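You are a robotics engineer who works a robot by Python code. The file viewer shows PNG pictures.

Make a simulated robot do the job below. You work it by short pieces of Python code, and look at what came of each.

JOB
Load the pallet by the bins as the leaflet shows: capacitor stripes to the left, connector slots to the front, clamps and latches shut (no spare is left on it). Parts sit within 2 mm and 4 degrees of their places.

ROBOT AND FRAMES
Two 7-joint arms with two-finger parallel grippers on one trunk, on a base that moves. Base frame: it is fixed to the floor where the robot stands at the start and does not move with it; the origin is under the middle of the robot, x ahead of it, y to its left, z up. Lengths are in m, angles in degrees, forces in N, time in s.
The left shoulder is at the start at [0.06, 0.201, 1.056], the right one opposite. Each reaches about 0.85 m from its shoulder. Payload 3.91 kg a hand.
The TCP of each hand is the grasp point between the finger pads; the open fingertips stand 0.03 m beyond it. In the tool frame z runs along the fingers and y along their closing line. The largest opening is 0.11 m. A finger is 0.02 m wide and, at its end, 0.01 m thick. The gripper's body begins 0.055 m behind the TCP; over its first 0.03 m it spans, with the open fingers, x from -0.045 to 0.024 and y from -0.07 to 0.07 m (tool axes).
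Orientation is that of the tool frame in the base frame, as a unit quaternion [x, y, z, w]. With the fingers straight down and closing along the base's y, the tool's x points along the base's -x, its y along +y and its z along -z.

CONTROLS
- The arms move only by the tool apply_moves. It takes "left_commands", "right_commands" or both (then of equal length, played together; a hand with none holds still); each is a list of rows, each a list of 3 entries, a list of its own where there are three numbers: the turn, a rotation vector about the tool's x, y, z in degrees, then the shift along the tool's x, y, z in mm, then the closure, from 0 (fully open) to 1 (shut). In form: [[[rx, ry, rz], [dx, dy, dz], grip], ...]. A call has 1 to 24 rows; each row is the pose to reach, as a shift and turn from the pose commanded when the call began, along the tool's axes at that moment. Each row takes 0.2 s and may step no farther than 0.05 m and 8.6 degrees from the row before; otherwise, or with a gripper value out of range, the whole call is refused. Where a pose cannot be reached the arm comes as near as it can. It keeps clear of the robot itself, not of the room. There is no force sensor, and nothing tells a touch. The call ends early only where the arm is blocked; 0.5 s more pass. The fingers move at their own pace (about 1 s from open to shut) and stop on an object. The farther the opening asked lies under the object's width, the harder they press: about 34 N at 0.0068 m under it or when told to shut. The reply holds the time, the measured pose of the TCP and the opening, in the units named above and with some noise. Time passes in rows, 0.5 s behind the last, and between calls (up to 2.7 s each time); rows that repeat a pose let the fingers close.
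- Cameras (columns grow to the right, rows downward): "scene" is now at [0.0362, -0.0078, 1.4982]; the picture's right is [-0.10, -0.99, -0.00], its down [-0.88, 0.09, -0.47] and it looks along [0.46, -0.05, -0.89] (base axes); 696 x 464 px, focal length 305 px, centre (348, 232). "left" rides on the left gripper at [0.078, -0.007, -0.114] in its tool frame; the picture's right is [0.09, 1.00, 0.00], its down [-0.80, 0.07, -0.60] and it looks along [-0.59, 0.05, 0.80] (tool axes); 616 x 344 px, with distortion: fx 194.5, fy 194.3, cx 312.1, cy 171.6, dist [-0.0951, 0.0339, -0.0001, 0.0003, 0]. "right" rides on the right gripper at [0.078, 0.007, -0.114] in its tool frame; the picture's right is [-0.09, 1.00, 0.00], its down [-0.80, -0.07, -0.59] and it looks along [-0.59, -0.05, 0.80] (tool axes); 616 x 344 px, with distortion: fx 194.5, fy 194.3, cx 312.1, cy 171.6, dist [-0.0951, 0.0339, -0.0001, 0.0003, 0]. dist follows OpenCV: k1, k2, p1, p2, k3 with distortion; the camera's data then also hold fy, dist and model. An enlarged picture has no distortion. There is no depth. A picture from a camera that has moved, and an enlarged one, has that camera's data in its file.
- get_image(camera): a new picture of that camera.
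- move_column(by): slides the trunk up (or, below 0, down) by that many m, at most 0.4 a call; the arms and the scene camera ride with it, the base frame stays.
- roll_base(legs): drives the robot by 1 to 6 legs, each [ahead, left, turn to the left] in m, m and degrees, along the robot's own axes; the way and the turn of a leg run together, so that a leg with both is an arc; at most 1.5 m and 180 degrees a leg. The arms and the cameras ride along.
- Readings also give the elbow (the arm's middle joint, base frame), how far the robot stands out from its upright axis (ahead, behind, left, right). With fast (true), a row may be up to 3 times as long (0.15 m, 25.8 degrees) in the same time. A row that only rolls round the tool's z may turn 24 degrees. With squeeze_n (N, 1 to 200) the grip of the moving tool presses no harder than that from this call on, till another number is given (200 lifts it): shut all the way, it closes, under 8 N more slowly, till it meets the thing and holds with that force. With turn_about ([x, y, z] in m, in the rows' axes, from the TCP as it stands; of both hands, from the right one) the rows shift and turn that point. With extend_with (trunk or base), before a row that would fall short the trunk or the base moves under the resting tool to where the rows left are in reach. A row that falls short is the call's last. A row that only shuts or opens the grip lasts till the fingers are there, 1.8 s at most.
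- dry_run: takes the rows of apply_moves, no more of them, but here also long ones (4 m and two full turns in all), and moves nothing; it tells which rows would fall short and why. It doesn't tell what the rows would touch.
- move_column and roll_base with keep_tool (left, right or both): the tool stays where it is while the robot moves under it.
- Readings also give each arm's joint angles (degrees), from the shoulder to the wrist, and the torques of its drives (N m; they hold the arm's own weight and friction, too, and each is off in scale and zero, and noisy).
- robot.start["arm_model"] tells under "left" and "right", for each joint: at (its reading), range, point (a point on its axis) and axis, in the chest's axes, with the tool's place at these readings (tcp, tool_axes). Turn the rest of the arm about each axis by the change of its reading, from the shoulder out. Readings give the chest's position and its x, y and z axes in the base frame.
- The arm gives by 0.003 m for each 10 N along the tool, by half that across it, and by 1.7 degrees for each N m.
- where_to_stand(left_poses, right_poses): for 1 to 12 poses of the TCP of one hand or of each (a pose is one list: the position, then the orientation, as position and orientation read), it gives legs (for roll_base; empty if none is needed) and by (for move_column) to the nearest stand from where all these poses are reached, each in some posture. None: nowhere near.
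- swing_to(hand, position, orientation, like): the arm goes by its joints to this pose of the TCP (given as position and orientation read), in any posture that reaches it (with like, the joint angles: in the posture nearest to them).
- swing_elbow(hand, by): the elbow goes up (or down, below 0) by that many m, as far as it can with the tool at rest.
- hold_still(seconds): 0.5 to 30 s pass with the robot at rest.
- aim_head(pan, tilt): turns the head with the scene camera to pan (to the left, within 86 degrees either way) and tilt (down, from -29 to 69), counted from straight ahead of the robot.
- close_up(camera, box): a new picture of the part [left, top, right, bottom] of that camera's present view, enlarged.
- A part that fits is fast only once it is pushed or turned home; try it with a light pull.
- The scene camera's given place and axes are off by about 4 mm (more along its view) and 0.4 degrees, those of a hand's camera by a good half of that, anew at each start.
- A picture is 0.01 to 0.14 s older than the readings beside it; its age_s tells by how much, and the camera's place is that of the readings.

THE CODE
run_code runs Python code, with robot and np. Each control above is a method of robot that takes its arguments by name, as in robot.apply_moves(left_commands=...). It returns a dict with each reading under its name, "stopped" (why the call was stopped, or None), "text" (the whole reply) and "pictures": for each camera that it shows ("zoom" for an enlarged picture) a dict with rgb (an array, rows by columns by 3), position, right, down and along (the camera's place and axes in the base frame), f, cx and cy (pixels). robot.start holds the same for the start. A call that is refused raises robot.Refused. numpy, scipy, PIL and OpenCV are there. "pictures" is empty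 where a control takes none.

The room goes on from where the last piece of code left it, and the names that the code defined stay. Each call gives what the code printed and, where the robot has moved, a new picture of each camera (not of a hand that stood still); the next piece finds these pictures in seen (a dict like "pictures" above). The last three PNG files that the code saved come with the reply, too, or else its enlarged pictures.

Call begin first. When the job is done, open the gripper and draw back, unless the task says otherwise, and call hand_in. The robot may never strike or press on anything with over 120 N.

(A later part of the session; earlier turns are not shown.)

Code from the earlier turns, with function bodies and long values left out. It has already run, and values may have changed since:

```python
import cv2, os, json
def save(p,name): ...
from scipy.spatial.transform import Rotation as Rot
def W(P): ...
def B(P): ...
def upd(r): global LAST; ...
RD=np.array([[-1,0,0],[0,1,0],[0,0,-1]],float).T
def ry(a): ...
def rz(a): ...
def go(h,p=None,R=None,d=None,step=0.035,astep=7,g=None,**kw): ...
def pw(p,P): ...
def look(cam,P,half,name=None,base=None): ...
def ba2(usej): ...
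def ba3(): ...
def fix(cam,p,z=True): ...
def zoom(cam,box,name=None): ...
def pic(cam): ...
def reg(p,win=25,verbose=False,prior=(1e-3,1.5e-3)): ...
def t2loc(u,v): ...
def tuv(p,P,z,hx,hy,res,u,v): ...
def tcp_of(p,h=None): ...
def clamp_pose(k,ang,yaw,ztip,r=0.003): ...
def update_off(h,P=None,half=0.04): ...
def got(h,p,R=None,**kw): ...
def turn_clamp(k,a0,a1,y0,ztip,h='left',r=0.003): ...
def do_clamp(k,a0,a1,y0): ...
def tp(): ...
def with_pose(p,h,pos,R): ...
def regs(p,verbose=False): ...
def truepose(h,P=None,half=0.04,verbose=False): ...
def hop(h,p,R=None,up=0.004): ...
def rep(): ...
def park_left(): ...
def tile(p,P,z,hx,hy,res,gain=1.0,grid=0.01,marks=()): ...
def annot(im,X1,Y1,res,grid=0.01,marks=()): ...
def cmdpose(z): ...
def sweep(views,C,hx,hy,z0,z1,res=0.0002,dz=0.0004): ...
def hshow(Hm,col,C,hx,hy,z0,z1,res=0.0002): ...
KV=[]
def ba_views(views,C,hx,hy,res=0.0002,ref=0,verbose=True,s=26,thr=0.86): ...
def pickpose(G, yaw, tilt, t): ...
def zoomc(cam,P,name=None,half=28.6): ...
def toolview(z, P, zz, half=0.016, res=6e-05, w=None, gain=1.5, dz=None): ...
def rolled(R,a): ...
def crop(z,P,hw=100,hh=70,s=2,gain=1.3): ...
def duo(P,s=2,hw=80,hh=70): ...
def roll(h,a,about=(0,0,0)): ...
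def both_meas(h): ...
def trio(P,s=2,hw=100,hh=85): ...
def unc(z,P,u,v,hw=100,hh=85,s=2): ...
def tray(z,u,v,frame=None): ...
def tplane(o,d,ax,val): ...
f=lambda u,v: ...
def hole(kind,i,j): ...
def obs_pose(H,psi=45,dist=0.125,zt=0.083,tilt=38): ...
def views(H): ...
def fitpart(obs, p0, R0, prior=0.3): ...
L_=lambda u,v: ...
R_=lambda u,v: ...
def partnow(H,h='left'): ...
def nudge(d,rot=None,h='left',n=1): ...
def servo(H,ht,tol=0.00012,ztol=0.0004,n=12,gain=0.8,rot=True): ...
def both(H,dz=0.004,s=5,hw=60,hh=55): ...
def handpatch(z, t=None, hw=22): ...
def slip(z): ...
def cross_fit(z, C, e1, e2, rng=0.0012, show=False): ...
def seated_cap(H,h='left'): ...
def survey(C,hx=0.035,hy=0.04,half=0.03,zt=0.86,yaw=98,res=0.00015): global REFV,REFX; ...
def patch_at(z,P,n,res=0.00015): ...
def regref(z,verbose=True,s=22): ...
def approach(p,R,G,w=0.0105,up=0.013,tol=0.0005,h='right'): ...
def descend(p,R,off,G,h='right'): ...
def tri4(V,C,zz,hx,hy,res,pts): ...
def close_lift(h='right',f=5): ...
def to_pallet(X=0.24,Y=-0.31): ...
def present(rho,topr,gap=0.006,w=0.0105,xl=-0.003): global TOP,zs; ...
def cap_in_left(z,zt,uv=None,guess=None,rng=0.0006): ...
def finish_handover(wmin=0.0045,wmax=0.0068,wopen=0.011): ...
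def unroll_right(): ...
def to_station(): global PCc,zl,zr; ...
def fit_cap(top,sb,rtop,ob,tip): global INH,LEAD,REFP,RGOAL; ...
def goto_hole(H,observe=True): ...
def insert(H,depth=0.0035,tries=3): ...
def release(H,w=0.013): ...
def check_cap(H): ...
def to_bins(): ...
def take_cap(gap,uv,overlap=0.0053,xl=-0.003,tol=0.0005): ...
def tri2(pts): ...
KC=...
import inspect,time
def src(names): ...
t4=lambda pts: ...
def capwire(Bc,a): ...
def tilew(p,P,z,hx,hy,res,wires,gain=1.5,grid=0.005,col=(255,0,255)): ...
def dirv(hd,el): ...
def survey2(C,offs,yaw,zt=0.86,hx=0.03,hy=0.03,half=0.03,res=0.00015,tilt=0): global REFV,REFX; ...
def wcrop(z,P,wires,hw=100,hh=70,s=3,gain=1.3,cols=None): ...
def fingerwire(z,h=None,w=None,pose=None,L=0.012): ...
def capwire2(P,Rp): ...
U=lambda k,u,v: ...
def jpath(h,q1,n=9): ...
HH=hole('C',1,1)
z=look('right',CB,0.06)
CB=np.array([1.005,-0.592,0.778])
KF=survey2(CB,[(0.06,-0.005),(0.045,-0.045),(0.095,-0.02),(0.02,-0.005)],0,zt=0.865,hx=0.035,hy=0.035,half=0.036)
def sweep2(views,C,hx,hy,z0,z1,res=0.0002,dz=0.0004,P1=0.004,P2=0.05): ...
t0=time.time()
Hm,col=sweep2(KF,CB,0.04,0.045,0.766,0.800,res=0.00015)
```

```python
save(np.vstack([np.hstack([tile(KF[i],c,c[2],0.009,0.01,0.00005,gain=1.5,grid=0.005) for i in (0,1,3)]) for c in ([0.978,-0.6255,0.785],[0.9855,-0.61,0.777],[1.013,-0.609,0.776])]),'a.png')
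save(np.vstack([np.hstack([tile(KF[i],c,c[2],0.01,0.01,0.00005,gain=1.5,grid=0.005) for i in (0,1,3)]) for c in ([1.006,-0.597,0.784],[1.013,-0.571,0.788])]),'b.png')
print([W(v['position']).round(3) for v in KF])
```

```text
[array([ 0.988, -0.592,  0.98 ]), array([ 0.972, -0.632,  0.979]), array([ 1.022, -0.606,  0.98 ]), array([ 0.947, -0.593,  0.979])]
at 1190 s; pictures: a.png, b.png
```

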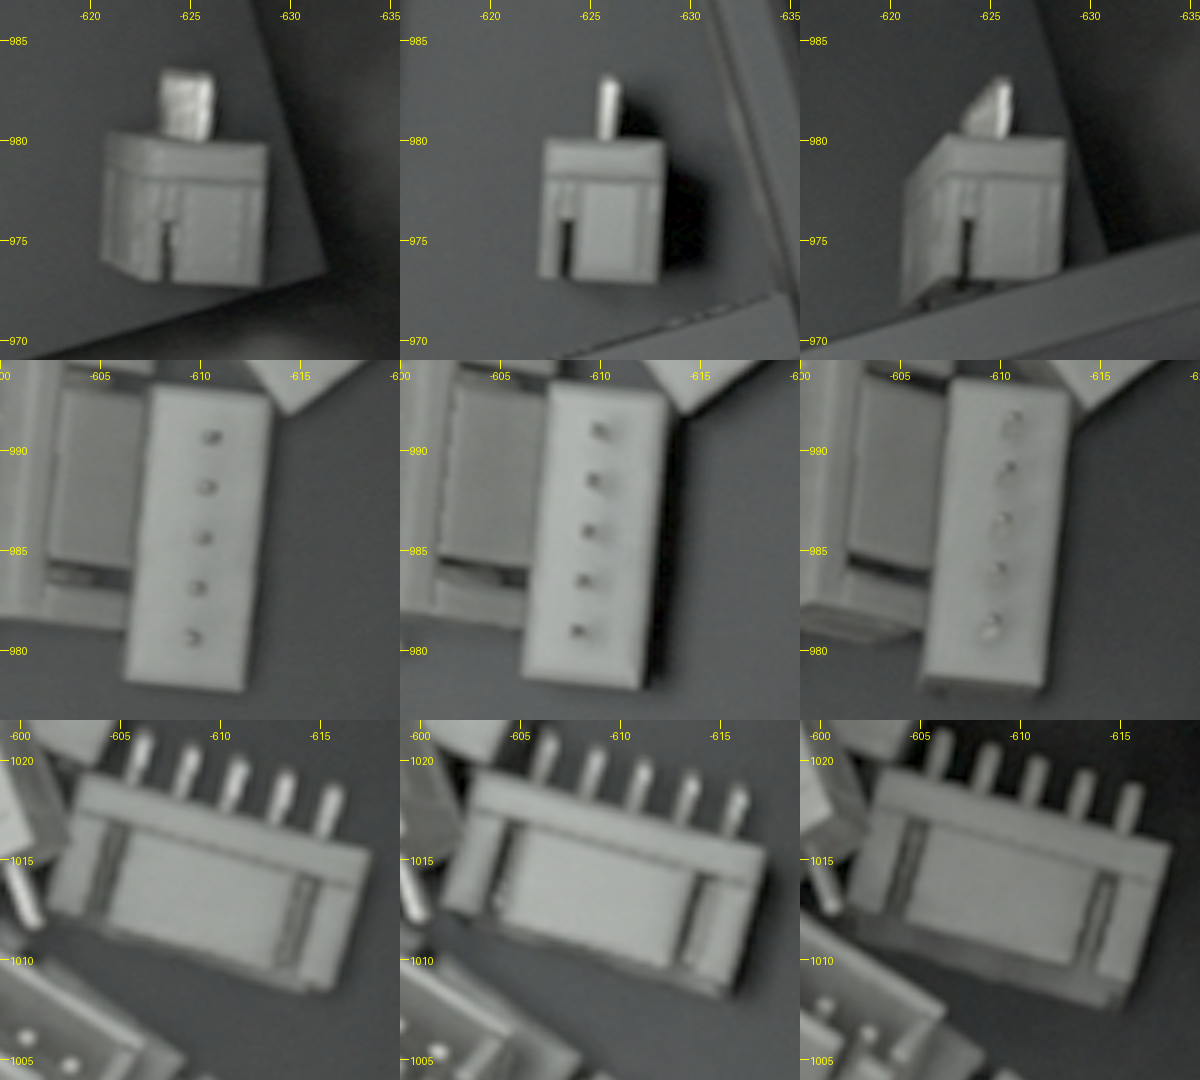

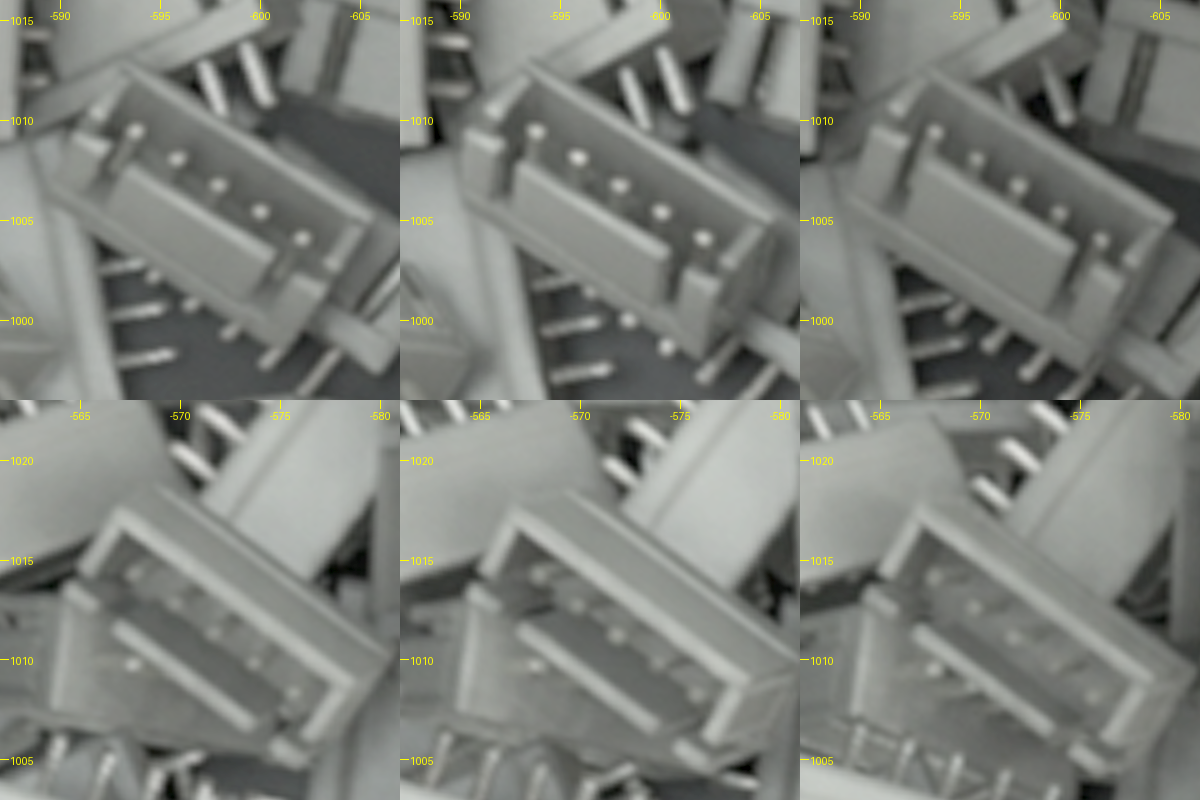

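```python
CB2=np.array([1.07,-0.573,0.780]); WV=[]
for P in ([1.06,-0.60,0.90],[1.10,-0.66,0.90]):
    go('right',P,RD); upd(robot.hold_still(seconds=0.5)); WV.append(cmdpose(look('right',[1.03,-0.585,0.79],0.085)))
save(np.hstack([tile(v,[1.04,-0.585],0.80,0.10,0.07,0.00025,gain=1.7) for v in WV]),'a.png')
KG=survey2(CB2,[(0.04,-0.03),(0.035,-0.065),(0.06,-0.04),(0.005,-0.025)],0,zt=0.875,hx=0.035,hy=0.035,half=0.036)
save(tile(KG[0],CB2,0.780,0.04,0.045,0.0001,gain=1.1),'b.png')
```

```text
tracks 254 148 [254. 237. 249. 225.] med err mm 0.11947752125928668 shifts [0.1197 0.6469 0.5391 0.5269]
148 [0.7768 0.7786 0.7828 0.7878 0.7893]
at 1198 s; pictures: scene, right, a.png, b.png
```

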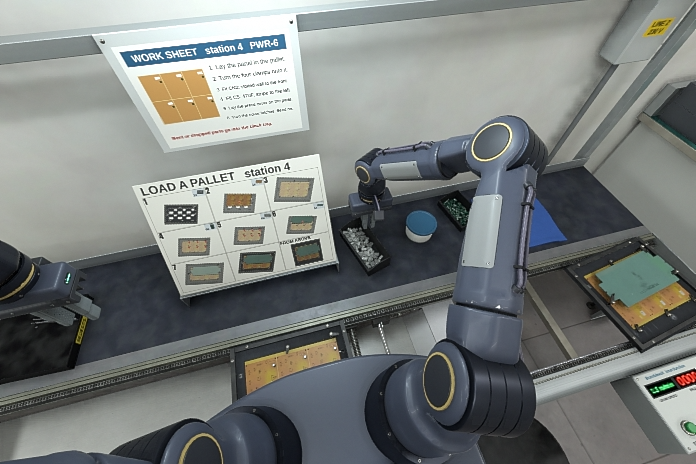

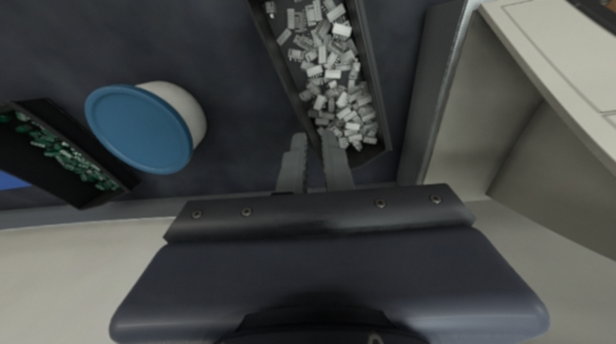

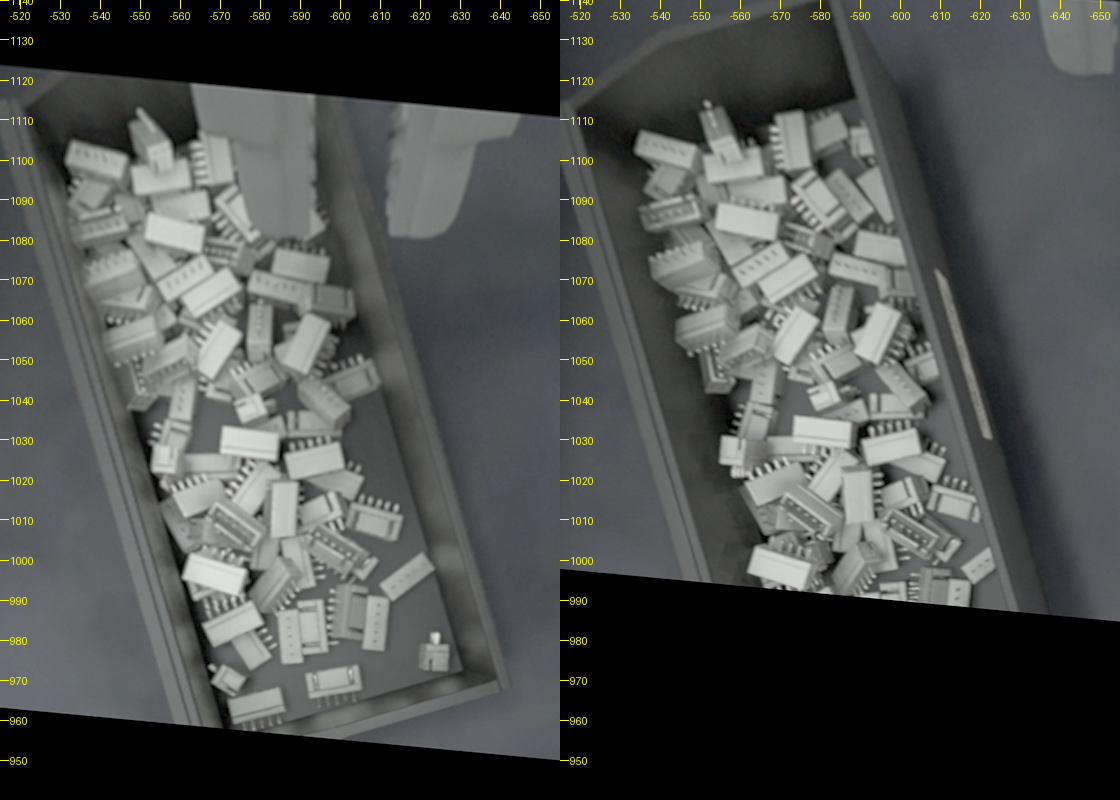

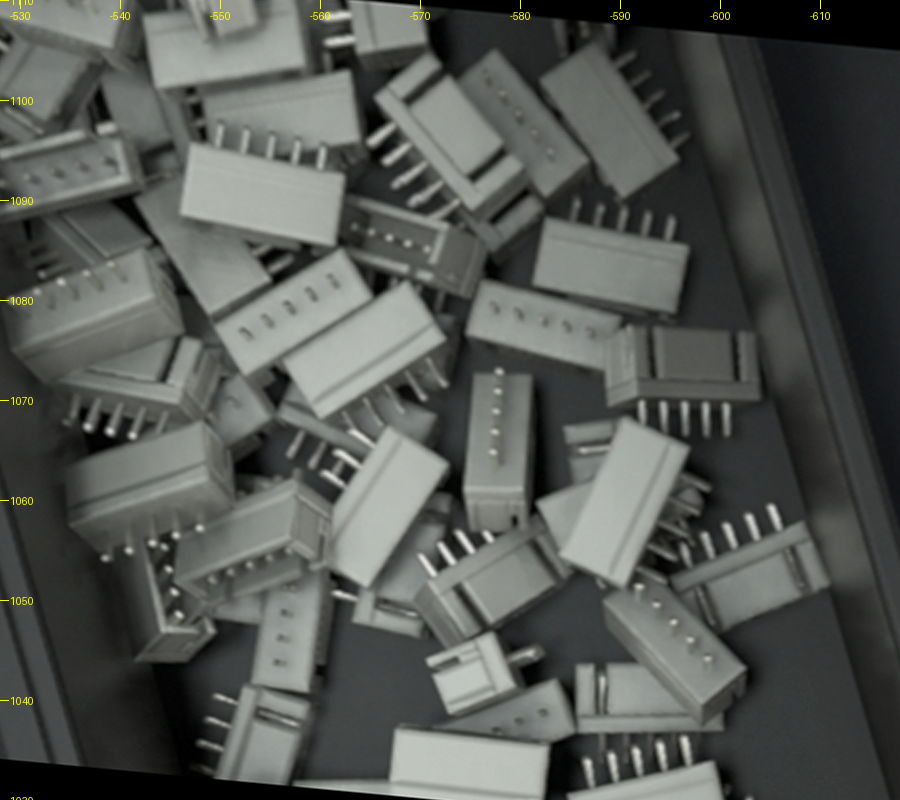

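```python
Hm2,col2=sweep2(KG,CB2,0.04,0.045,0.767,0.796,res=0.00015,P1=0.006,P2=0.12)
save(hshow(Hm2,col2,CB2,0.04,0.045,0.768,0.792,res=0.00015),'a.png')
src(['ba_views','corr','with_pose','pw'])
```

```text
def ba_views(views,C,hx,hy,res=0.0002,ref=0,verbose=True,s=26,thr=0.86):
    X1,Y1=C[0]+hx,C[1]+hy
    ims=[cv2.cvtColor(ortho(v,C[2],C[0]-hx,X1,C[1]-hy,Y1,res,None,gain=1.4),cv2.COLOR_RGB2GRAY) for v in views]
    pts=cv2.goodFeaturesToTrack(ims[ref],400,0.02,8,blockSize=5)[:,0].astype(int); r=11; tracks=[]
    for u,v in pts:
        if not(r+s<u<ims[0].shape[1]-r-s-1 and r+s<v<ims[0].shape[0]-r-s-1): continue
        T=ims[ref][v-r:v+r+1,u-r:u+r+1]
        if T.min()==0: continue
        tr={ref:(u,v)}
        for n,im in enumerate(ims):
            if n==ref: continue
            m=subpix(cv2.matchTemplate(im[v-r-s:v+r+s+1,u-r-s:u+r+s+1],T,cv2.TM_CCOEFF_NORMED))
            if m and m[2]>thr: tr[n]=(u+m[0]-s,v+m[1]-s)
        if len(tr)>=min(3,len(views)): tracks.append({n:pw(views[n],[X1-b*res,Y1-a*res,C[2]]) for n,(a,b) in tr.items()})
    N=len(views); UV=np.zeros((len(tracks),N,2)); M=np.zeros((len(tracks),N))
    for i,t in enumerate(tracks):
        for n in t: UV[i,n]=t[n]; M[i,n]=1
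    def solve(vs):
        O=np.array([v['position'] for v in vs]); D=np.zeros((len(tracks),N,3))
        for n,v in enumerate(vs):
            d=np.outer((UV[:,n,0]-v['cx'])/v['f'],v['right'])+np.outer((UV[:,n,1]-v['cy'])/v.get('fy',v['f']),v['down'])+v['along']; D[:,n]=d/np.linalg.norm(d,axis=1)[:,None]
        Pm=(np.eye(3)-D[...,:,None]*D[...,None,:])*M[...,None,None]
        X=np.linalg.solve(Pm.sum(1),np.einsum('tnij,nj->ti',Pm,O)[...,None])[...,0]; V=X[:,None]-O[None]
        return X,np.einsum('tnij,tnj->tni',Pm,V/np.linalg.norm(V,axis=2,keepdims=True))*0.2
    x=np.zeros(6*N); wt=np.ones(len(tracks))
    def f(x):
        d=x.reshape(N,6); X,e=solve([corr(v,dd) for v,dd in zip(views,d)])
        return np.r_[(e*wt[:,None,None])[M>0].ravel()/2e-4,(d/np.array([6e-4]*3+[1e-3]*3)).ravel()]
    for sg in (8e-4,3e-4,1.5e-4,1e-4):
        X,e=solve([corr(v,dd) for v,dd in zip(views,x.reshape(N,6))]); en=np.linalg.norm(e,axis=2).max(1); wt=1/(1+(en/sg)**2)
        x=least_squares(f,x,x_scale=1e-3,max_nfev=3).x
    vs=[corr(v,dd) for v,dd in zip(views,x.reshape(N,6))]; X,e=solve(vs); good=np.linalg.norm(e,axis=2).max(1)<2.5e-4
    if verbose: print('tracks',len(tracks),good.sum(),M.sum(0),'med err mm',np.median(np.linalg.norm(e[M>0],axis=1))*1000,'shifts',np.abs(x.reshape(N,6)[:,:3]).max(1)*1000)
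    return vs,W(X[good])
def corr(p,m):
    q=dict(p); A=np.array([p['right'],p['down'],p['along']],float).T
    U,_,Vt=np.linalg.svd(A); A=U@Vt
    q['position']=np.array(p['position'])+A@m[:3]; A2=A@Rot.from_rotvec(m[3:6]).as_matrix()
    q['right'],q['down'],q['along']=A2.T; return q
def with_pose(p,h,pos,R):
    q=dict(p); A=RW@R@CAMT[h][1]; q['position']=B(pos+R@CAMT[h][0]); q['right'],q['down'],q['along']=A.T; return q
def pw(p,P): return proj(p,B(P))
at 1198 s; pictures: a.png
```

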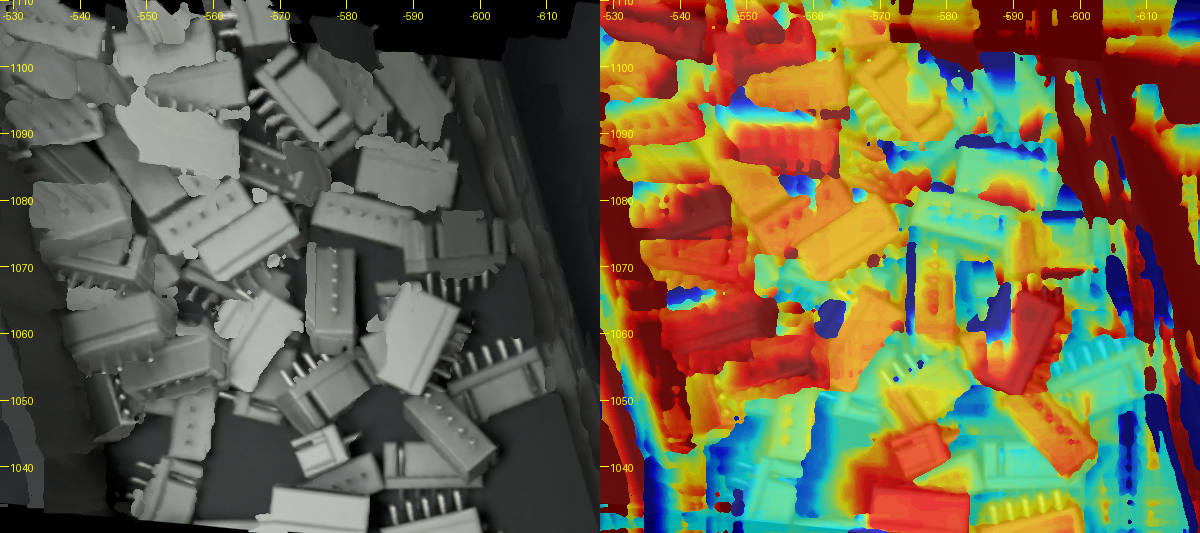

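```python
from scipy.optimize import minimize
from scipy.ndimage import map_coordinates
CW,CL,CH,CP=0.0029,0.00745,0.00705,0.0034
def box_edges():
    E=[]; lo=np.array([-CW,-CL,0]); hi=np.array([CW,CL,CH]); I3=np.eye(3)
    for ax in range(3):
        a,b=[k for k in range(3) if k!=ax]
        for sa in (0,1):
            for sb in (0,1):
                p0=lo.copy(); p0[a]=(lo,hi)[sa][a]; p0[b]=(lo,hi)[sb][b]; p1=p0.copy(); p1[ax]=hi[ax]
                E.append((p0,p1,I3[a]*(2*sa-1),I3[b]*(2*sb-1)))
    return E
BE=box_edges()
def conwire(P,R,z=None,pins=True):
    out=[]; c=None if z is None else R.T@(W(z['position'])-P)
    for p0,p1,n1,n2 in BE:
        if c is None or (c-p0)@n1>0 or (c-p0)@n2>0: out.append([P+R@p0,P+R@p1])
    if pins: out+=[[P+R@[0,k*0.0025,-CP*0.75],P+R@[0,k*0.0025,-CP]] for k in range(-2,3)]
    if c is None or c[0]<-CW: out+=[[P+R@[-CW,s*0.005,0.002],P+R@[-CW,s*0.005,CH]] for s in (1,-1)]
    return out
def gradims(z,sg):
    key=('g',sg)
    if key not in z:
        g=cv2.GaussianBlur(np.log(z['rgb'].astype(np.float32).mean(-1)+15),(0,0),sg)
        z[key]=(cv2.Sobel(g,cv2.CV_32F,1,0,ksize=3)/8*sg*2.5,cv2.Sobel(g,cv2.CV_32F,0,1,ksize=3)/8*sg*2.5)
    return z[key]
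def fitbox(views,P,R,sgs=(4,2.2,1.2),dof=(0,1,2,3,4,5),mask=None,prior=(0.004,20),sat=0.12):
    # edge fit; mask(z,Pw)->bool array of usable points
    c0=np.array([0,0,CH/2]); dof=list(dof); P00=P+R@c0; R00=R.copy()
    for sg in sgs:
        data=[]
        for z in views:
            c=R.T@(W(z['position'])-P); pts=[]; dirs=[]; wt=[]
            for p0,p1,n1,n2 in BE:
                d=(c-(p0+p1)/2); d/=np.linalg.norm(d); v1,v2=d@n1,d@n2
                if max(v1,v2)<0.03: continue
                L=np.linalg.norm(p1-p0); n=int(L/0.0005); t=(np.arange(n)+0.5)/n; t=t[(t*L>0.0004)&((1-t)*L>0.0004)]
                w=1.0 if min(v1,v2)<0 else (0.6 if min(v1,v2)>0.12 else 0.3)
                if min(v1,v2)<0 and max(v1,v2)<0.12: w=0.7
                w*=np.sqrt(max(1-(d@(p1-p0)/L)**2,0))
                pts.append(p0+t[:,None]*(p1-p0)); dirs.append(np.tile((p1-p0)/L,(len(t),1))); wt.append(np.full(len(t),w))
            pts=np.vstack(pts); dirs=np.vstack(dirs); wt=np.concatenate(wt)
            Pw=P+pts@R.T; uv=pw(z,Pw); tv=pw(z,Pw+dirs@R.T*1e-4)-uv; tv/=np.linalg.norm(tv,axis=1)[:,None]+1e-9
            if mask is not None: wt=wt*mask(z,Pw)
            k=wt>0
            if k.any(): data.append((z,pts[k]-c0,np.c_[-tv[:,1],tv[:,0]][k],wt[k],gradims(z,sg)))
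        Pc=P+R@c0
        def pose(x):
            d=np.zeros(6); d[dof]=x; return Pc+d[:3]*1e-3,Rot.from_rotvec(d[3:]*0.15).as_matrix()@R
        def f(x):
            p_,R_=pose(x); s=0; n=0
            for z,pts,nr,wt,(gx,gy) in data:
                uv=pw(z,p_+pts@R_.T); co=[uv[:,1],uv[:,0]]
                g=np.abs(map_coordinates(gx,co,order=1)*nr[:,0]+map_coordinates(gy,co,order=1)*nr[:,1]); s+=(wt*g/(g+sat)).sum(); n+=wt.sum()
            return -s/n+0.02*(np.sum((p_-P00)**2)/prior[0]**2+(np.degrees(Rot.from_matrix(R_@R00.T).magnitude())/prior[1])**2)
        r=minimize(f,np.zeros(len(dof)),method='Nelder-Mead',options=dict(initial_simplex=np.r_[np.zeros((1,len(dof))),np.eye(len(dof))*sg*0.25],xatol=0.01,fatol=1e-5,maxfev=700))
        p_,R=pose(r.x); P=p_-R@c0
    return P,R,-r.fun
def conpose(c,hd,up='back',pitch=0,rol=0):
    # c: centre of the box; hd: heading toward which the pins point (lying) ; 
    zc=-dirv(hd,0); xc=np.array([0,0,1.0 if up=='back' else -1.0]); R=np.array([xc,np.cross(zc,xc),zc]).T@ry(pitch)@rz(rol)
    return np.array(c)-R@[0,0,CH/2],R
def showfit(views,P,R,hw=55,hh=50,s=2.7,gain=1.3):
    c=P+R@[0,0,CH/2]; return np.hstack([wcrop(z,c,conwire(P,R,z),hw,hh,s,gain) for z in views])
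CAND={}; ims=[]
for k,V,c,hd in (('E',KF,[1.035,-0.5757,0.785],176),('G',KF,[1.017,-0.5845,0.782],-91),('F',KF,[1.030,-0.5935,0.7795],13),('L',KG,[1.059,-0.591,0.786],-118)):
    P_,R_,s=fitbox(V,*conpose(c,hd)); CAND[k]=(P_,R_); print(k,(P_+R_@[0,0,CH/2]).round(4),R_.T.round(2).tolist(),round(s,3)); ims.append(showfit(V,P_,R_))
save(np.vstack(ims),'a.png')
```

```text
E [ 1.0335 -0.5756  0.7849] [[-0.09, -0.05, 0.99], [-0.13, -0.99, -0.07], [0.99, -0.13, 0.08]] 0.738
G [ 1.0167 -0.584   0.7819] [[-0.28, -0.24, 0.93], [0.96, -0.05, 0.27], [-0.02, 0.97, 0.24]] 0.73
F [ 1.0297 -0.5929  0.7799] [[-0.1, -0.04, 0.99], [-0.24, 0.97, 0.01], [-0.97, -0.24, -0.1]] 0.769
L [ 1.0588 -0.5906  0.787 ] [[-0.06, -0.07, 1.0], [0.91, -0.42, 0.02], [0.42, 0.9, 0.09]] 0.732
at 1198 s; pictures: a.png
```

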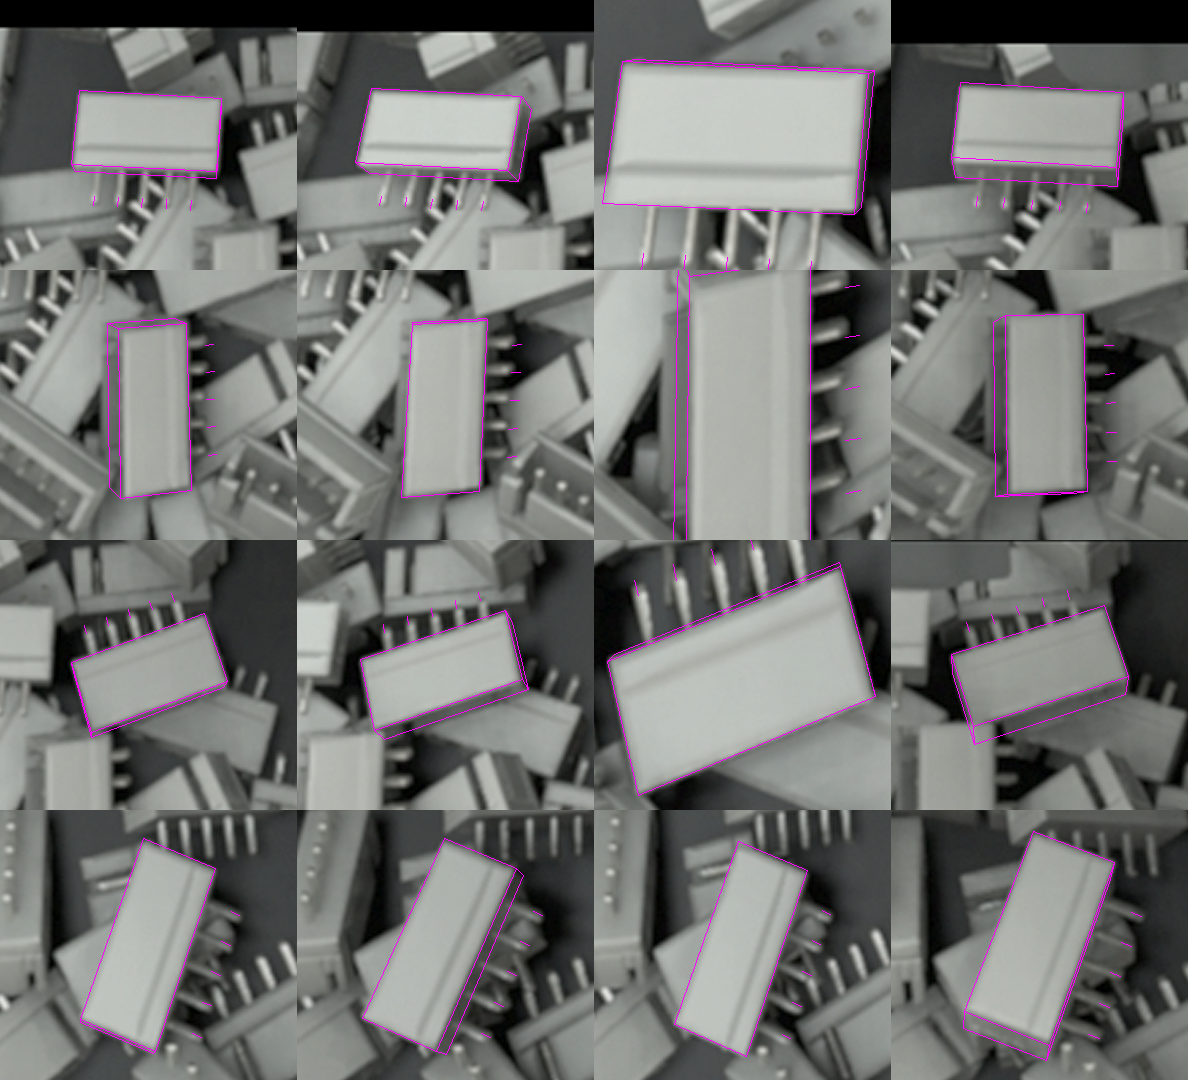

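```python
def hmap(Hm,C,hx,hy,res):
    k=cv2.getStructuringElement(cv2.MORPH_ELLIPSE,(9,9)); Ho=cv2.morphologyEx(Hm.astype(np.float32),cv2.MORPH_OPEN,k)
    return dict(H=Ho,X1=C[0]+hx,Y1=C[1]+hy,res=res)
def binuv(P):
    d=np.atleast_2d(P)[:,:2]-[1.04,-0.5815]; return d@[np.cos(0.279),np.sin(0.279)],d@[-np.sin(0.279),np.cos(0.279)]
def boxpts(xr,yr,zr,d):
    g=[np.linspace(a,b,max(2,int(np.ceil((b-a)/d))+1)) for a,b in (xr,yr,zr)]; G=np.stack(np.meshgrid(*g,indexing='ij'),-1); m=np.ones(G.shape[:3],bool); m[1:-1,1:-1,1:-1]=False
    return G[m]
def handpts(w):
    up=[boxpts((-0.01,0.01),(w/2,w/2+0.011),(0.004,0.0305),0.004),boxpts((-0.012,0.012),(w/2,w/2+0.017),(-0.055,0.004),0.005)]
    up=np.vstack(up); up=np.vstack([up,up*[1,-1,1]])
    body=np.vstack([boxpts((-0.045,0.024),(-0.075,0.075),(-0.13,-0.055),0.015),boxpts((0.05,0.105),(-0.028,0.028),(-0.165,-0.10),0.015),boxpts((-0.045,0.045),(-0.045,0.045),(-0.32,-0.13),0.03)])
    return up,body
def room_clear(p,R,w):
    f,b=handpts(w); F=p+f@R.T; Bd=p+b@R.T
    u,v=binuv(F); cw=np.maximum(0.0327-np.abs(v),F[:,2]-0.817).min(); ce=np.maximum(np.minimum(u+0.078,0.082-u),F[:,2]-0.817).min()
    cl=np.maximum.reduce([-0.487-Bd[:,1],0.975+np.maximum(Bd[:,2]-0.81,0)*0.3-Bd[:,0],Bd[:,2]-1.10]).min()
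    cj=np.maximum(np.linalg.norm(Bd[:,:2]-[1.03,-0.76],axis=1)-0.045,Bd[:,2]-0.835).min()
    return min(cw,ce),min(cl,cj,(1.185-Bd[:,0]).min(),Bd[:,2].min()-0.822)
def heap_for(M,P,R):
    H=M['H'].copy(); cs=np.array([P+R@[x,y,z_] for x in (-CW,CW) for y in (-CL,CL) for z_ in (0,CH)])
    px=np.c_[(M['Y1']-cs[:,1])/M['res'],(M['X1']-cs[:,0])/M['res']].astype(np.int32); m=np.zeros(H.shape,np.uint8); cv2.fillConvexPoly(m,cv2.convexHull(px),1)
    m=cv2.dilate(m,np.ones((17,17),np.uint8)); H[m>0]=0.769
    ii,jj=np.indices(H.shape); u,v=binuv(np.c_[(M['X1']-ii*M['res']).ravel(),(M['Y1']-jj*M['res']).ravel()]); H[(np.abs(v)>0.031).reshape(H.shape)]=0.769
    return cv2.dilate(H,np.ones((7,7),np.uint8))
def plan_grasp(M,P,R,ax=1,top=3,open_=0.0035,leans=range(-40,41,10),verbose=True):
    half=(CW,CL)[ax]; w=2*half+open_; H=heap_for(M,P,R); c=P+R@[0,0,CH/2]
    tip=boxpts((-0.01,0.01),(half+0.0005,w/2+0.0105),(0.012,0.0305),0.001); tip=tip[(tip[:,2]>0.03)|(np.abs(tip[:,0])>0.0099)]; tip=np.vstack([tip,tip*[1,-1,1]])
    o=1-ax; ho=(CW,CL)[o]; a,b=np.meshgrid(np.linspace(-ho,ho,int(ho*4000)),np.linspace(-CH/2,CH/2,14)); face=a.ravel()[:,None]*R[:,o]+b.ravel()[:,None]*R[:,2]; dA=2*ho*CH*1e6/len(face)
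    out=[]
    for sy in (1,-1):
        y=sy*R[:,ax]; z0=np.array([0,0,-1.]); z0=z0-(z0@y)*y; z0/=np.linalg.norm(z0); R0=np.array([np.cross(y,z0),y,z0]).T
        for th in leans:
            Rt=R0@ry(th); cw,cr=room_clear(c-Rt@[0,0,0.029],Rt,w)
            if cr<0.004: continue
            ft=face@Rt; best=None
            for tx in np.arange(-0.016,0.0161,0.001):
                for tz in np.arange(0.024,0.0331,0.0005):
                    ins=(np.abs(ft[:,0]+tx)<0.0098)&(ft[:,2]+tz<0.0300); A=ins.sum()*dA
                    if A<13: continue
                    p=c-Rt@[tx,0,tz]; Q=p+tip@Rt.T; i=np.clip(((M['X1']-Q[:,0])/M['res']).astype(int),0,H.shape[0]-1); j=np.clip(((M['Y1']-Q[:,1])/M['res']).astype(int),0,H.shape[1]-1)
                    cl=np.sort(Q[:,2]-H[i,j])[2]; s=min(cl*1000,2.0)+0.09*min(A,28)-0.004*abs(th)
                    if best is None or s>best[0]:
                        cw,cr=room_clear(p,Rt,w); s2=s+min(cw*1000-2,0)
                        if best is None or s2>best[0]: best=(s2,p,Rt,dict(sy=sy,th=th,tx=round(tx*1000,1),tz=round(tz*1000,1),A=round(A),cl=round(cl*1000,1),wall=round(cw*1000,1),room=round(cr*1000),camhd=round(np.degrees(np.arctan2(Rt[1,0],Rt[0,0]))),w=w))
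            if best: out.append(best)
    out.sort(key=lambda x:-x[0])
    if verbose:
        for o_ in out[:top]: print('  ',round(o_[0],2),{k:float(round(v,4)) for k,v in o_[3].items()})
    return out
MF=hmap(Hm,CB,0.04,0.045,0.00015); MG=hmap(Hm2,CB2,0.04,0.045,0.00015)
PL={}
t0=time.time()
for k,M in (('E',MF),('F',MF),('G',MF),('L',MG)):
    print(k); PL[k]=plan_grasp(M,*CAND[k])
print(time.time()-t0)
```

```text
E
   -8.36 {'sy': 1.0, 'th': -10.0, 'tx': 7.0, 'tz': 30.5, 'A': 15.0, 'cl': -6.6, 'wall': -1.1, 'room': 16.0, 'camhd': -7.0, 'w': 0.0184}
   -8.36 {'sy': -1.0, 'th': 10.0, 'tx': -7.0, 'tz': 30.5, 'A': 15.0, 'cl': -6.6, 'wall': -1.1, 'room': 18.0, 'camhd': 173.0, 'w': 0.0184}
   -12.18 {'sy': 1.0, 'th': 0.0, 'tx': 6.0, 'tz': 31.0, 'A': 14.0, 'cl': -8.0, 'wall': -3.4, 'room': 14.0, 'camhd': -7.0, 'w': 0.0184}
F
   -22.21 {'sy': 1.0, 'th': -30.0, 'tx': 4.0, 'tz': 31.0, 'A': 13.0, 'cl': -19.3, 'wall': -2.0, 'room': 21.0, 'camhd': -167.0, 'w': 0.0184}
   -22.21 {'sy': -1.0, 'th': 30.0, 'tx': -4.0, 'tz': 31.0, 'A': 13.0, 'cl': -19.3, 'wall': -2.0, 'room': 11.0, 'camhd': 13.0, 'w': 0.0184}
   -22.41 {'sy': 1.0, 'th': -20.0, 'tx': 3.0, 'tz': 31.0, 'A': 14.0, 'cl': -19.4, 'wall': -2.2, 'room': 30.0, 'camhd': -166.0, 'w': 0.0184}
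G
   -8.73 {'sy': 1.0, 'th': 10.0, 'tx': 5.0, 'tz': 31.0, 'A': 14.0, 'cl': -10.0, 'wall': 8.8, 'room': 12.0, 'camhd': 90.0, 'w': 0.0184}
   -8.73 {'sy': -1.0, 'th': -10.0, 'tx': -5.0, 'tz': 31.0, 'A': 14.0, 'cl': -10.0, 'wall': 8.8, 'room': 16.0, 'camhd': -90.0, 'w': 0.0184}
   -9.0 {'sy': -1.0, 'th': 0.0, 'tx': -6.0, 'tz': 31.0, 'A': 14.0, 'cl': -10.2, 'wall': 10.3, 'room': 22.0, 'camhd': -93.0, 'w': 0.0184}
L
   -4.81 {'sy': -1.0, 'th': 0.0, 'tx': 10.0, 'tz': 29.0, 'A': 13.0, 'cl': -4.5, 'wall': 0.5, 'room': 21.0, 'camhd': -115.0, 'w': 0.0184}
   -7.85 {'sy': 1.0, 'th': 10.0, 'tx': -6.0, 'tz': 31.0, 'A': 14.0, 'cl': -3.2, 'wall': -3.9, 'room': 12.0, 'camhd': 65.0, 'w': 0.0184}
   -7.85 {'sy': -1.0, 'th': -10.0, 'tx': 6.0, 'tz': 31.0, 'A': 14.0, 'cl': -3.2, 'wall': -3.9, 'room': 39.0, 'camhd': -115.0, 'w': 0.0184}
12.632332563400269
at 1198 s; pictures: none, as the robot has not moved
```

```python
def edgemap(views,C,hx,hy,z0=0.766,z1=0.798,res=0.00015,dz=0.0004,sg=3.0,thr=0.86):
    zs=np.arange(z0,z1,dz); nh=int(round(2*hx/res)); nw=int(round(2*hy/res)); src_=[]
    for v in views: src_.append(np.log(v['rgb'].astype(np.float32).mean(-1)+15))
    cs=np.array([[0,0],[nw,0],[0,nh],[nw,nh]],np.float32); bl=lambda a: cv2.GaussianBlur(a,(0,0),sg); SC=[]; CT=[]
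    for z in zs:
        G=[]
        for v,g in zip(views,src_):
            uv=pw(v,[[C[0]+hx-b*res,C[1]+hy-a*res,z] for a,b in cs]).astype(np.float32)
            im=cv2.warpPerspective(g,cv2.getPerspectiveTransform(cs,uv),(nw,nh),flags=cv2.INTER_LINEAR|cv2.WARP_INVERSE_MAP,borderMode=cv2.BORDER_REPLICATE); im=cv2.GaussianBlur(im,(0,0),1.0)
            gx=cv2.Sobel(im,cv2.CV_32F,1,0)/8; gy=cv2.Sobel(im,cv2.CV_32F,0,1)/8; m=np.sqrt(gx*gx+gy*gy); k=1/np.sqrt(m+0.02); G.append((gx*k,gy*k,m))
        E=[bl(a*a+b*b)+2e-4 for a,b,m in G]; S=[]
        for i in range(len(G)):
            for j in range(i): S.append(bl(G[i][0]*G[j][0]+G[i][1]*G[j][1])/np.sqrt(E[i]*E[j]))
        SC.append(np.mean(S,0)); CT.append(np.min([g[2] for g in G],0))
    SC=np.array(SC); CT=np.array(CT); k=SC.argmax(0); s=SC.max(0); ct=np.take_along_axis(CT,k[None],0)[0]
    far=np.abs(np.arange(len(zs))[:,None,None]-k[None])>7; s2=np.where(far,SC,-1).max(0)
    return zs[k],s,s2,ct
def cleanmap(em,thr=0.72,uq=0.08,cth=0.012,amin=25):
    H,s,s2,ct=em; ok=(s>thr)&(s-s2>uq)&(ct>cth)
    n,lab,st_,_=cv2.connectedComponentsWithStats((ok&(cv2.dilate(np.where(ok,H,0).astype(np.float32),np.ones((3,3)))-H<0.0015)).astype(np.uint8),connectivity=8)
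    ok=(st_[lab,4]>=amin)&(lab>0); return np.where(ok,H,0.766)
t0=time.time(); EF=edgemap(KF,CB,0.04,0.045); EG=edgemap(KG,CB2,0.04,0.045); print(time.time()-t0)
def emshow(Hs,col,C,hx=0.04,hy=0.045,res=0.00015,z0=0.770,z1=0.794):
    Hd=cv2.dilate(Hs.astype(np.float32),np.ones((3,3))); hm=cv2.applyColorMap((np.clip((Hd-z0)/(z1-z0),0,1)*255).astype(np.uint8),cv2.COLORMAP_JET)[...,::-1]
    return annot(np.where((Hd>0.767)[...,None],hm,(col*0.8).astype(np.uint8)),C[0]+hx,C[1]+hy,res)
save(np.hstack([emshow(cleanmap(EF),tile(KF[0],CB,0.782,0.04,0.045,0.00015,grid=0),CB),emshow(cleanmap(EG),tile(KG[0],CB2,0.784,0.04,0.045,0.00015,grid=0),CB2)]),'a.png')
```

```text
19.464873552322388
at 1198 s; pictures: a.png
```

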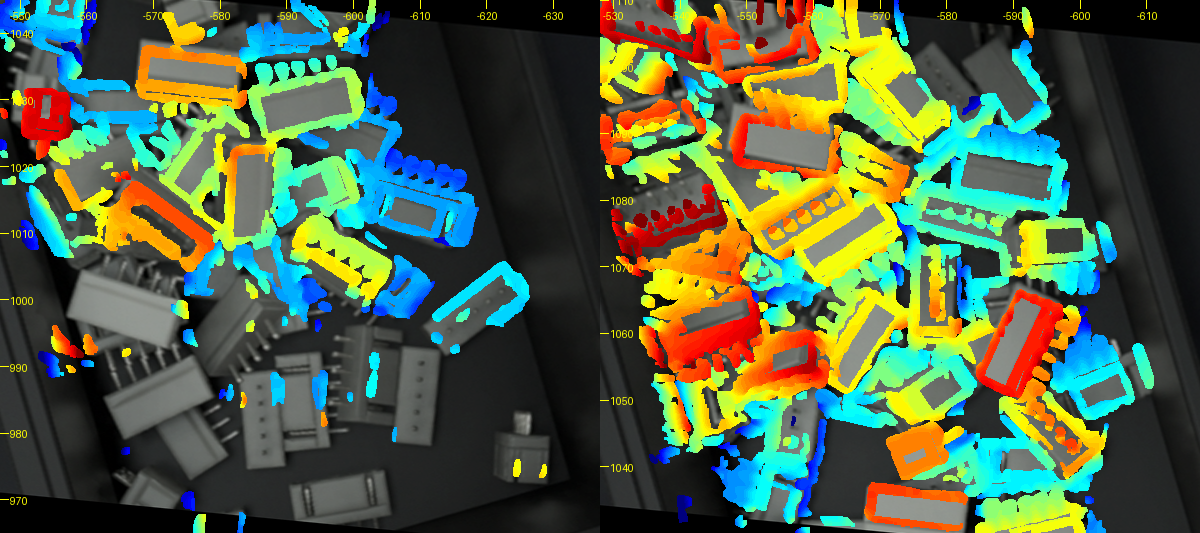

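```python
def heap_for(M,P,R):
    H=M['H'].copy(); ii,jj=np.indices(H.shape); X=M['X1']-ii*M['res']; Y=M['Y1']-jj*M['res']
    Q=(np.stack([X,Y,H],-1)-P)@R; own=(np.abs(Q[...,0])<CW+0.002)&(np.abs(Q[...,1])<CL+0.0014)&(Q[...,2]>-CP-0.0015)&(Q[...,2]<CH+0.0016); H[own]=0.766
    u,v=binuv(np.c_[X.ravel(),Y.ravel()]); H[(np.abs(v)>0.031).reshape(H.shape)]=0.766
    return np.maximum(cv2.dilate(H.astype(np.float32),np.ones((3,3),np.uint8)),0.771)
s_=inspect.getsource(fitbox).replace("pts=np.vstack(pts); dirs","""d=c/np.linalg.norm(c); e=np.cross(d,[0,0,1.]); sn=np.linalg.norm(e)
            if sn>0.3:
                for k_ in range(-2,3):
                    for s_ in (1,-1):
                        q=np.array([[0,k_*0.0025,-h_] for h_ in (0.001,0.0017,0.0024,0.003)])+s_*0.00036*e/sn
                        hid=(d[2]>0)&(np.abs(d[0]/max(d[2],1e-6)*q[:,2])<CW)&(np.abs(q[:,1]-d[1]/max(d[2],1e-6)*q[:,2])<CL)
                        pts.append(q); dirs.append(np.tile([0,0,1.],(4,1))); wt.append(np.where(hid,0,0.7*sn))
            pts=np.vstack(pts); dirs""")
exec(s_)
MF=dict(H=cleanmap(EF),X1=CB[0]+0.04,Y1=CB[1]+0.045,res=0.00015); MG=dict(H=cleanmap(EG),X1=CB2[0]+0.04,Y1=CB2[1]+0.045,res=0.00015)
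def fitmulti(V,c,hd,up='back',pitches=(-25,0,25),rols=(0,)):
    return max([fitbox(V,*conpose(c,hd,up,p_,r_),prior=(0.004,35)) for p_ in pitches for r_ in rols],key=lambda x:x[2])
ims=[]
for k,V,M,c,hd,up in (('G',KF,MF,[1.0167,-0.5835,0.782],-91,'back'),('K',KG,MG,[1.0585,-0.5665,0.782],58,'back'),('M',KG,MG,[1.0745,-0.565,0.7825],-148,'back'),('O',KG,MG,[1.096,-0.573,0.782],128,'front')):
    P_,R_,s=fitmulti(V,c,hd,up); CAND[k]=(P_,R_); print(k,(P_+R_@[0,0,CH/2]).round(4),R_.T.round(2).tolist(),round(s,3)); ims.append(showfit(V,P_,R_,hh=45)); PL[k]=plan_grasp(M,P_,R_,top=2)
for k,M in (('E',MF),('F',MF),('L',MG)):
    print(k); PL[k]=plan_grasp(M,*CAND[k],top=2)
save(np.vstack(ims),'a.png')
```

```text
G [ 1.0169 -0.5837  0.7819] [[-0.33, -0.34, 0.88], [0.94, -0.05, 0.34], [-0.07, 0.94, 0.33]] 0.717
   -5.4 {'sy': -1.0, 'th': 10.0, 'tx': -7.0, 'tz': 30.5, 'A': 15.0, 'cl': -6.7, 'wall': 2.5, 'room': 8.0, 'camhd': -96.0, 'w': 0.0184}
   -6.39 {'sy': -1.0, 'th': 0.0, 'tx': -6.0, 'tz': 31.0, 'A': 14.0, 'cl': -7.6, 'wall': 9.2, 'room': 15.0, 'camhd': -93.0, 'w': 0.0184}
K [ 1.059  -0.5659  0.7822] [[-0.11, -0.23, 0.97], [-0.84, 0.55, 0.03], [-0.54, -0.8, -0.26]] 0.693
   -7.31 {'sy': 1.0, 'th': -20.0, 'tx': -1.0, 'tz': 31.0, 'A': 14.0, 'cl': -8.5, 'wall': 2.4, 'room': 30.0, 'camhd': -124.0, 'w': 0.0184}
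   -7.31 {'sy': -1.0, 'th': 20.0, 'tx': 1.0, 'tz': 31.0, 'A': 14.0, 'cl': -8.5, 'wall': 2.4, 'room': 22.0, 'camhd': 56.0, 'w': 0.0184}
M [ 1.0747 -0.5646  0.783 ] [[-0.18, -0.22, 0.96], [0.54, -0.84, -0.09], [0.82, 0.5, 0.27]] 0.739
   -5.58 {'sy': -1.0, 'th': -30.0, 'tx': 9.0, 'tz': 29.5, 'A': 14.0, 'cl': -6.8, 'wall': 2.2, 'room': 20.0, 'camhd': -150.0, 'w': 0.0184}
   -5.58 {'sy': 1.0, 'th': 30.0, 'tx': -9.0, 'tz': 29.5, 'A': 14.0, 'cl': -6.8, 'wall': 2.2, 'room': 9.0, 'camhd': 30.0, 'w': 0.0184}
O [ 1.0957 -0.5733  0.7812] [[0.01, 0.0, -1.0], [0.77, 0.64, 0.01], [0.64, -0.77, 0.0]] 0.741
E
   2.38 {'sy': 1.0, 'th': -10.0, 'tx': -6.0, 'tz': 31.0, 'A': 13.0, 'cl': 1.2, 'wall': 2.5, 'room': 7.0, 'camhd': -7.0, 'w': 0.0184}
   2.38 {'sy': -1.0, 'th': 10.0, 'tx': 6.0, 'tz': 31.0, 'A': 13.0, 'cl': 1.2, 'wall': 2.5, 'room': 20.0, 'camhd': 173.0, 'w': 0.0184}
F
   -9.28 {'sy': 1.0, 'th': -30.0, 'tx': 7.0, 'tz': 30.5, 'A': 16.0, 'cl': -6.5, 'wall': -2.1, 'room': 22.0, 'camhd': -167.0, 'w': 0.0184}
   -9.28 {'sy': -1.0, 'th': 30.0, 'tx': -7.0, 'tz': 30.5, 'A': 16.0, 'cl': -6.5, 'wall': -2.1, 'room': 12.0, 'camhd': 13.0, 'w': 0.0184}
L
   -3.32 {'sy': -1.0, 'th': 0.0, 'tx': 8.0, 'tz': 30.5, 'A': 13.0, 'cl': -1.5, 'wall': -1.0, 'room': 22.0, 'camhd': -115.0, 'w': 0.0184}
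   -4.79 {'sy': 1.0, 'th': 10.0, 'tx': -6.0, 'tz': 31.0, 'A': 14.0, 'cl': -0.1, 'wall': -3.9, 'room': 12.0, 'camhd': 65.0, 'w': 0.0184}
at 1198 s; pictures: a.png
```

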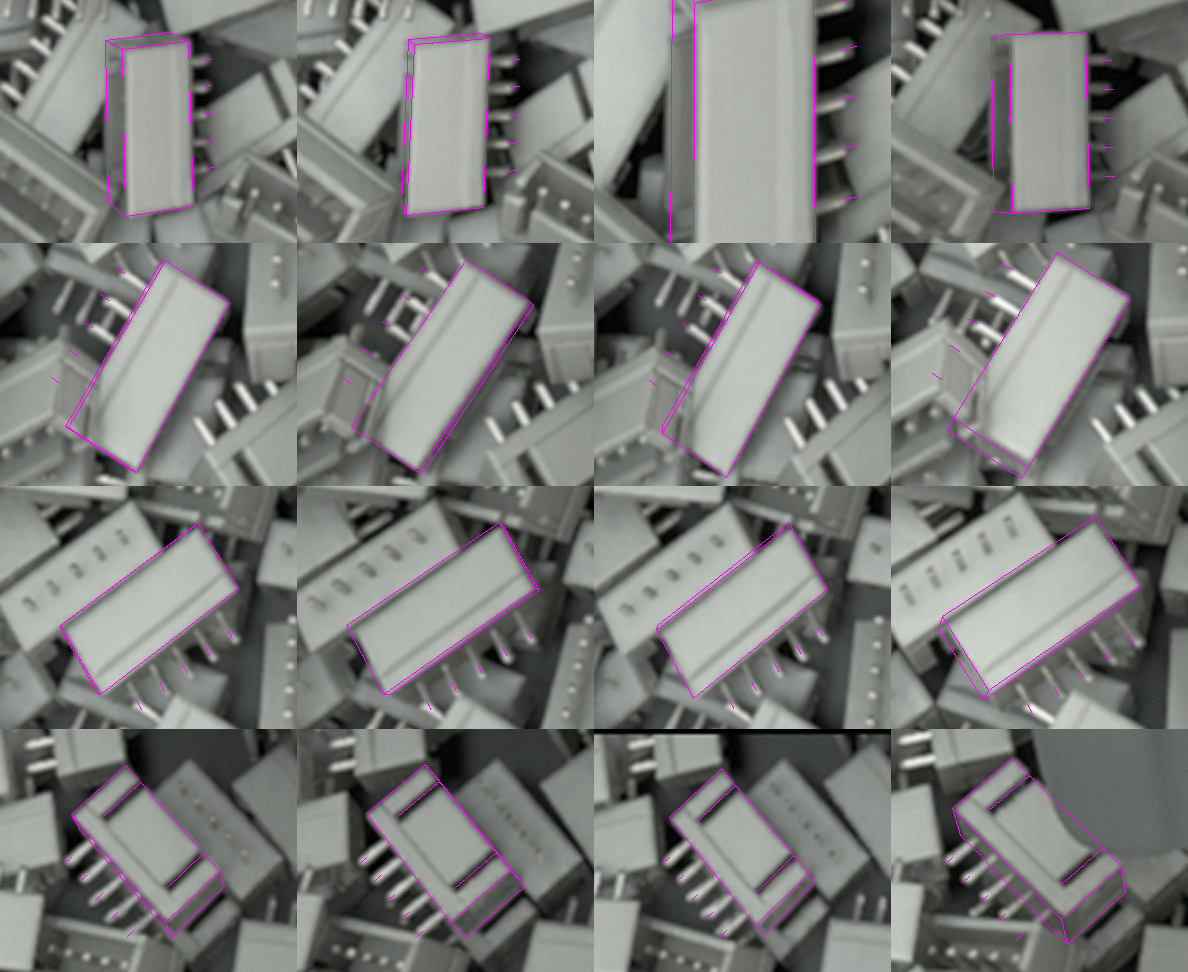

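```python
def csurvey(C,offs=((0.055,-0.01),(0.055,-0.055),(0.015,-0.008),(-0.005,-0.05)),zt=0.87):
    global KV,KC,KM
    KC=np.array([C[0],C[1],0.781]); KV=survey2(KC,offs,0,zt=zt,hx=0.035,hy=0.035,half=0.036)
    KM=dict(H=cleanmap(edgemap(KV,KC,0.036,0.042)),X1=KC[0]+0.036,Y1=KC[1]+0.042,res=0.00015)
    t=tile(KV[0],KC,0.782,0.036,0.042,0.00015,gain=1.2,grid=0)
    save(np.hstack([annot(t,KM['X1'],KM['Y1'],0.00015),emshow(KM['H'],t,KC,0.036,0.042)]),'a.png')
csurvey([1.033,-0.583])
P_,R_,s=fitbox(KV,*conpose([1.0135,-0.609,0.773],-16,'front')); print('flat',(P_+R_@[0,0,CH/2]).round(4),s)
P_,R_,s=fitbox(KV,*CAND['E']); print((P_+R_@[0,0,CH/2]).round(4),R_.T.round(2).tolist(),s); CAND['E']=(P_,R_)
PL['E']=plan_grasp(KM,P_,R_,top=4)
```

```text
tracks 196 103 [196. 187. 194. 164.] med err mm 0.16965155376679486 shifts [0.3725 0.2978 0.4809 0.2009]
103 [0.7737 0.7756 0.7803 0.7863 0.7882]
flat [ 1.0134 -0.6094  0.7737] 0.7857786216013767
[ 1.0332 -0.5755  0.7835] [[-0.09, -0.06, 0.99], [-0.12, -0.99, -0.07], [0.99, -0.12, 0.09]] 0.7251183141140656
   -1.53 {'sy': 1.0, 'th': 10.0, 'tx': -8.0, 'tz': 30.5, 'A': 13.0, 'cl': 0.2, 'wall': -0.8, 'room': 13.0, 'camhd': -8.0, 'w': 0.0184}
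   -1.53 {'sy': -1.0, 'th': -10.0, 'tx': 8.0, 'tz': 30.5, 'A': 13.0, 'cl': 0.2, 'wall': -0.8, 'room': 16.0, 'camhd': 172.0, 'w': 0.0184}
   -1.85 {'sy': 1.0, 'th': 0.0, 'tx': -6.0, 'tz': 31.0, 'A': 14.0, 'cl': -1.4, 'wall': 0.3, 'room': 15.0, 'camhd': -7.0, 'w': 0.0184}
   -1.85 {'sy': -1.0, 'th': 0.0, 'tx': 6.0, 'tz': 31.0, 'A': 14.0, 'cl': -1.4, 'wall': 0.3, 'room': 18.0, 'camhd': 173.0, 'w': 0.0184}
at 1203 s; pictures: scene, right, a.png
```

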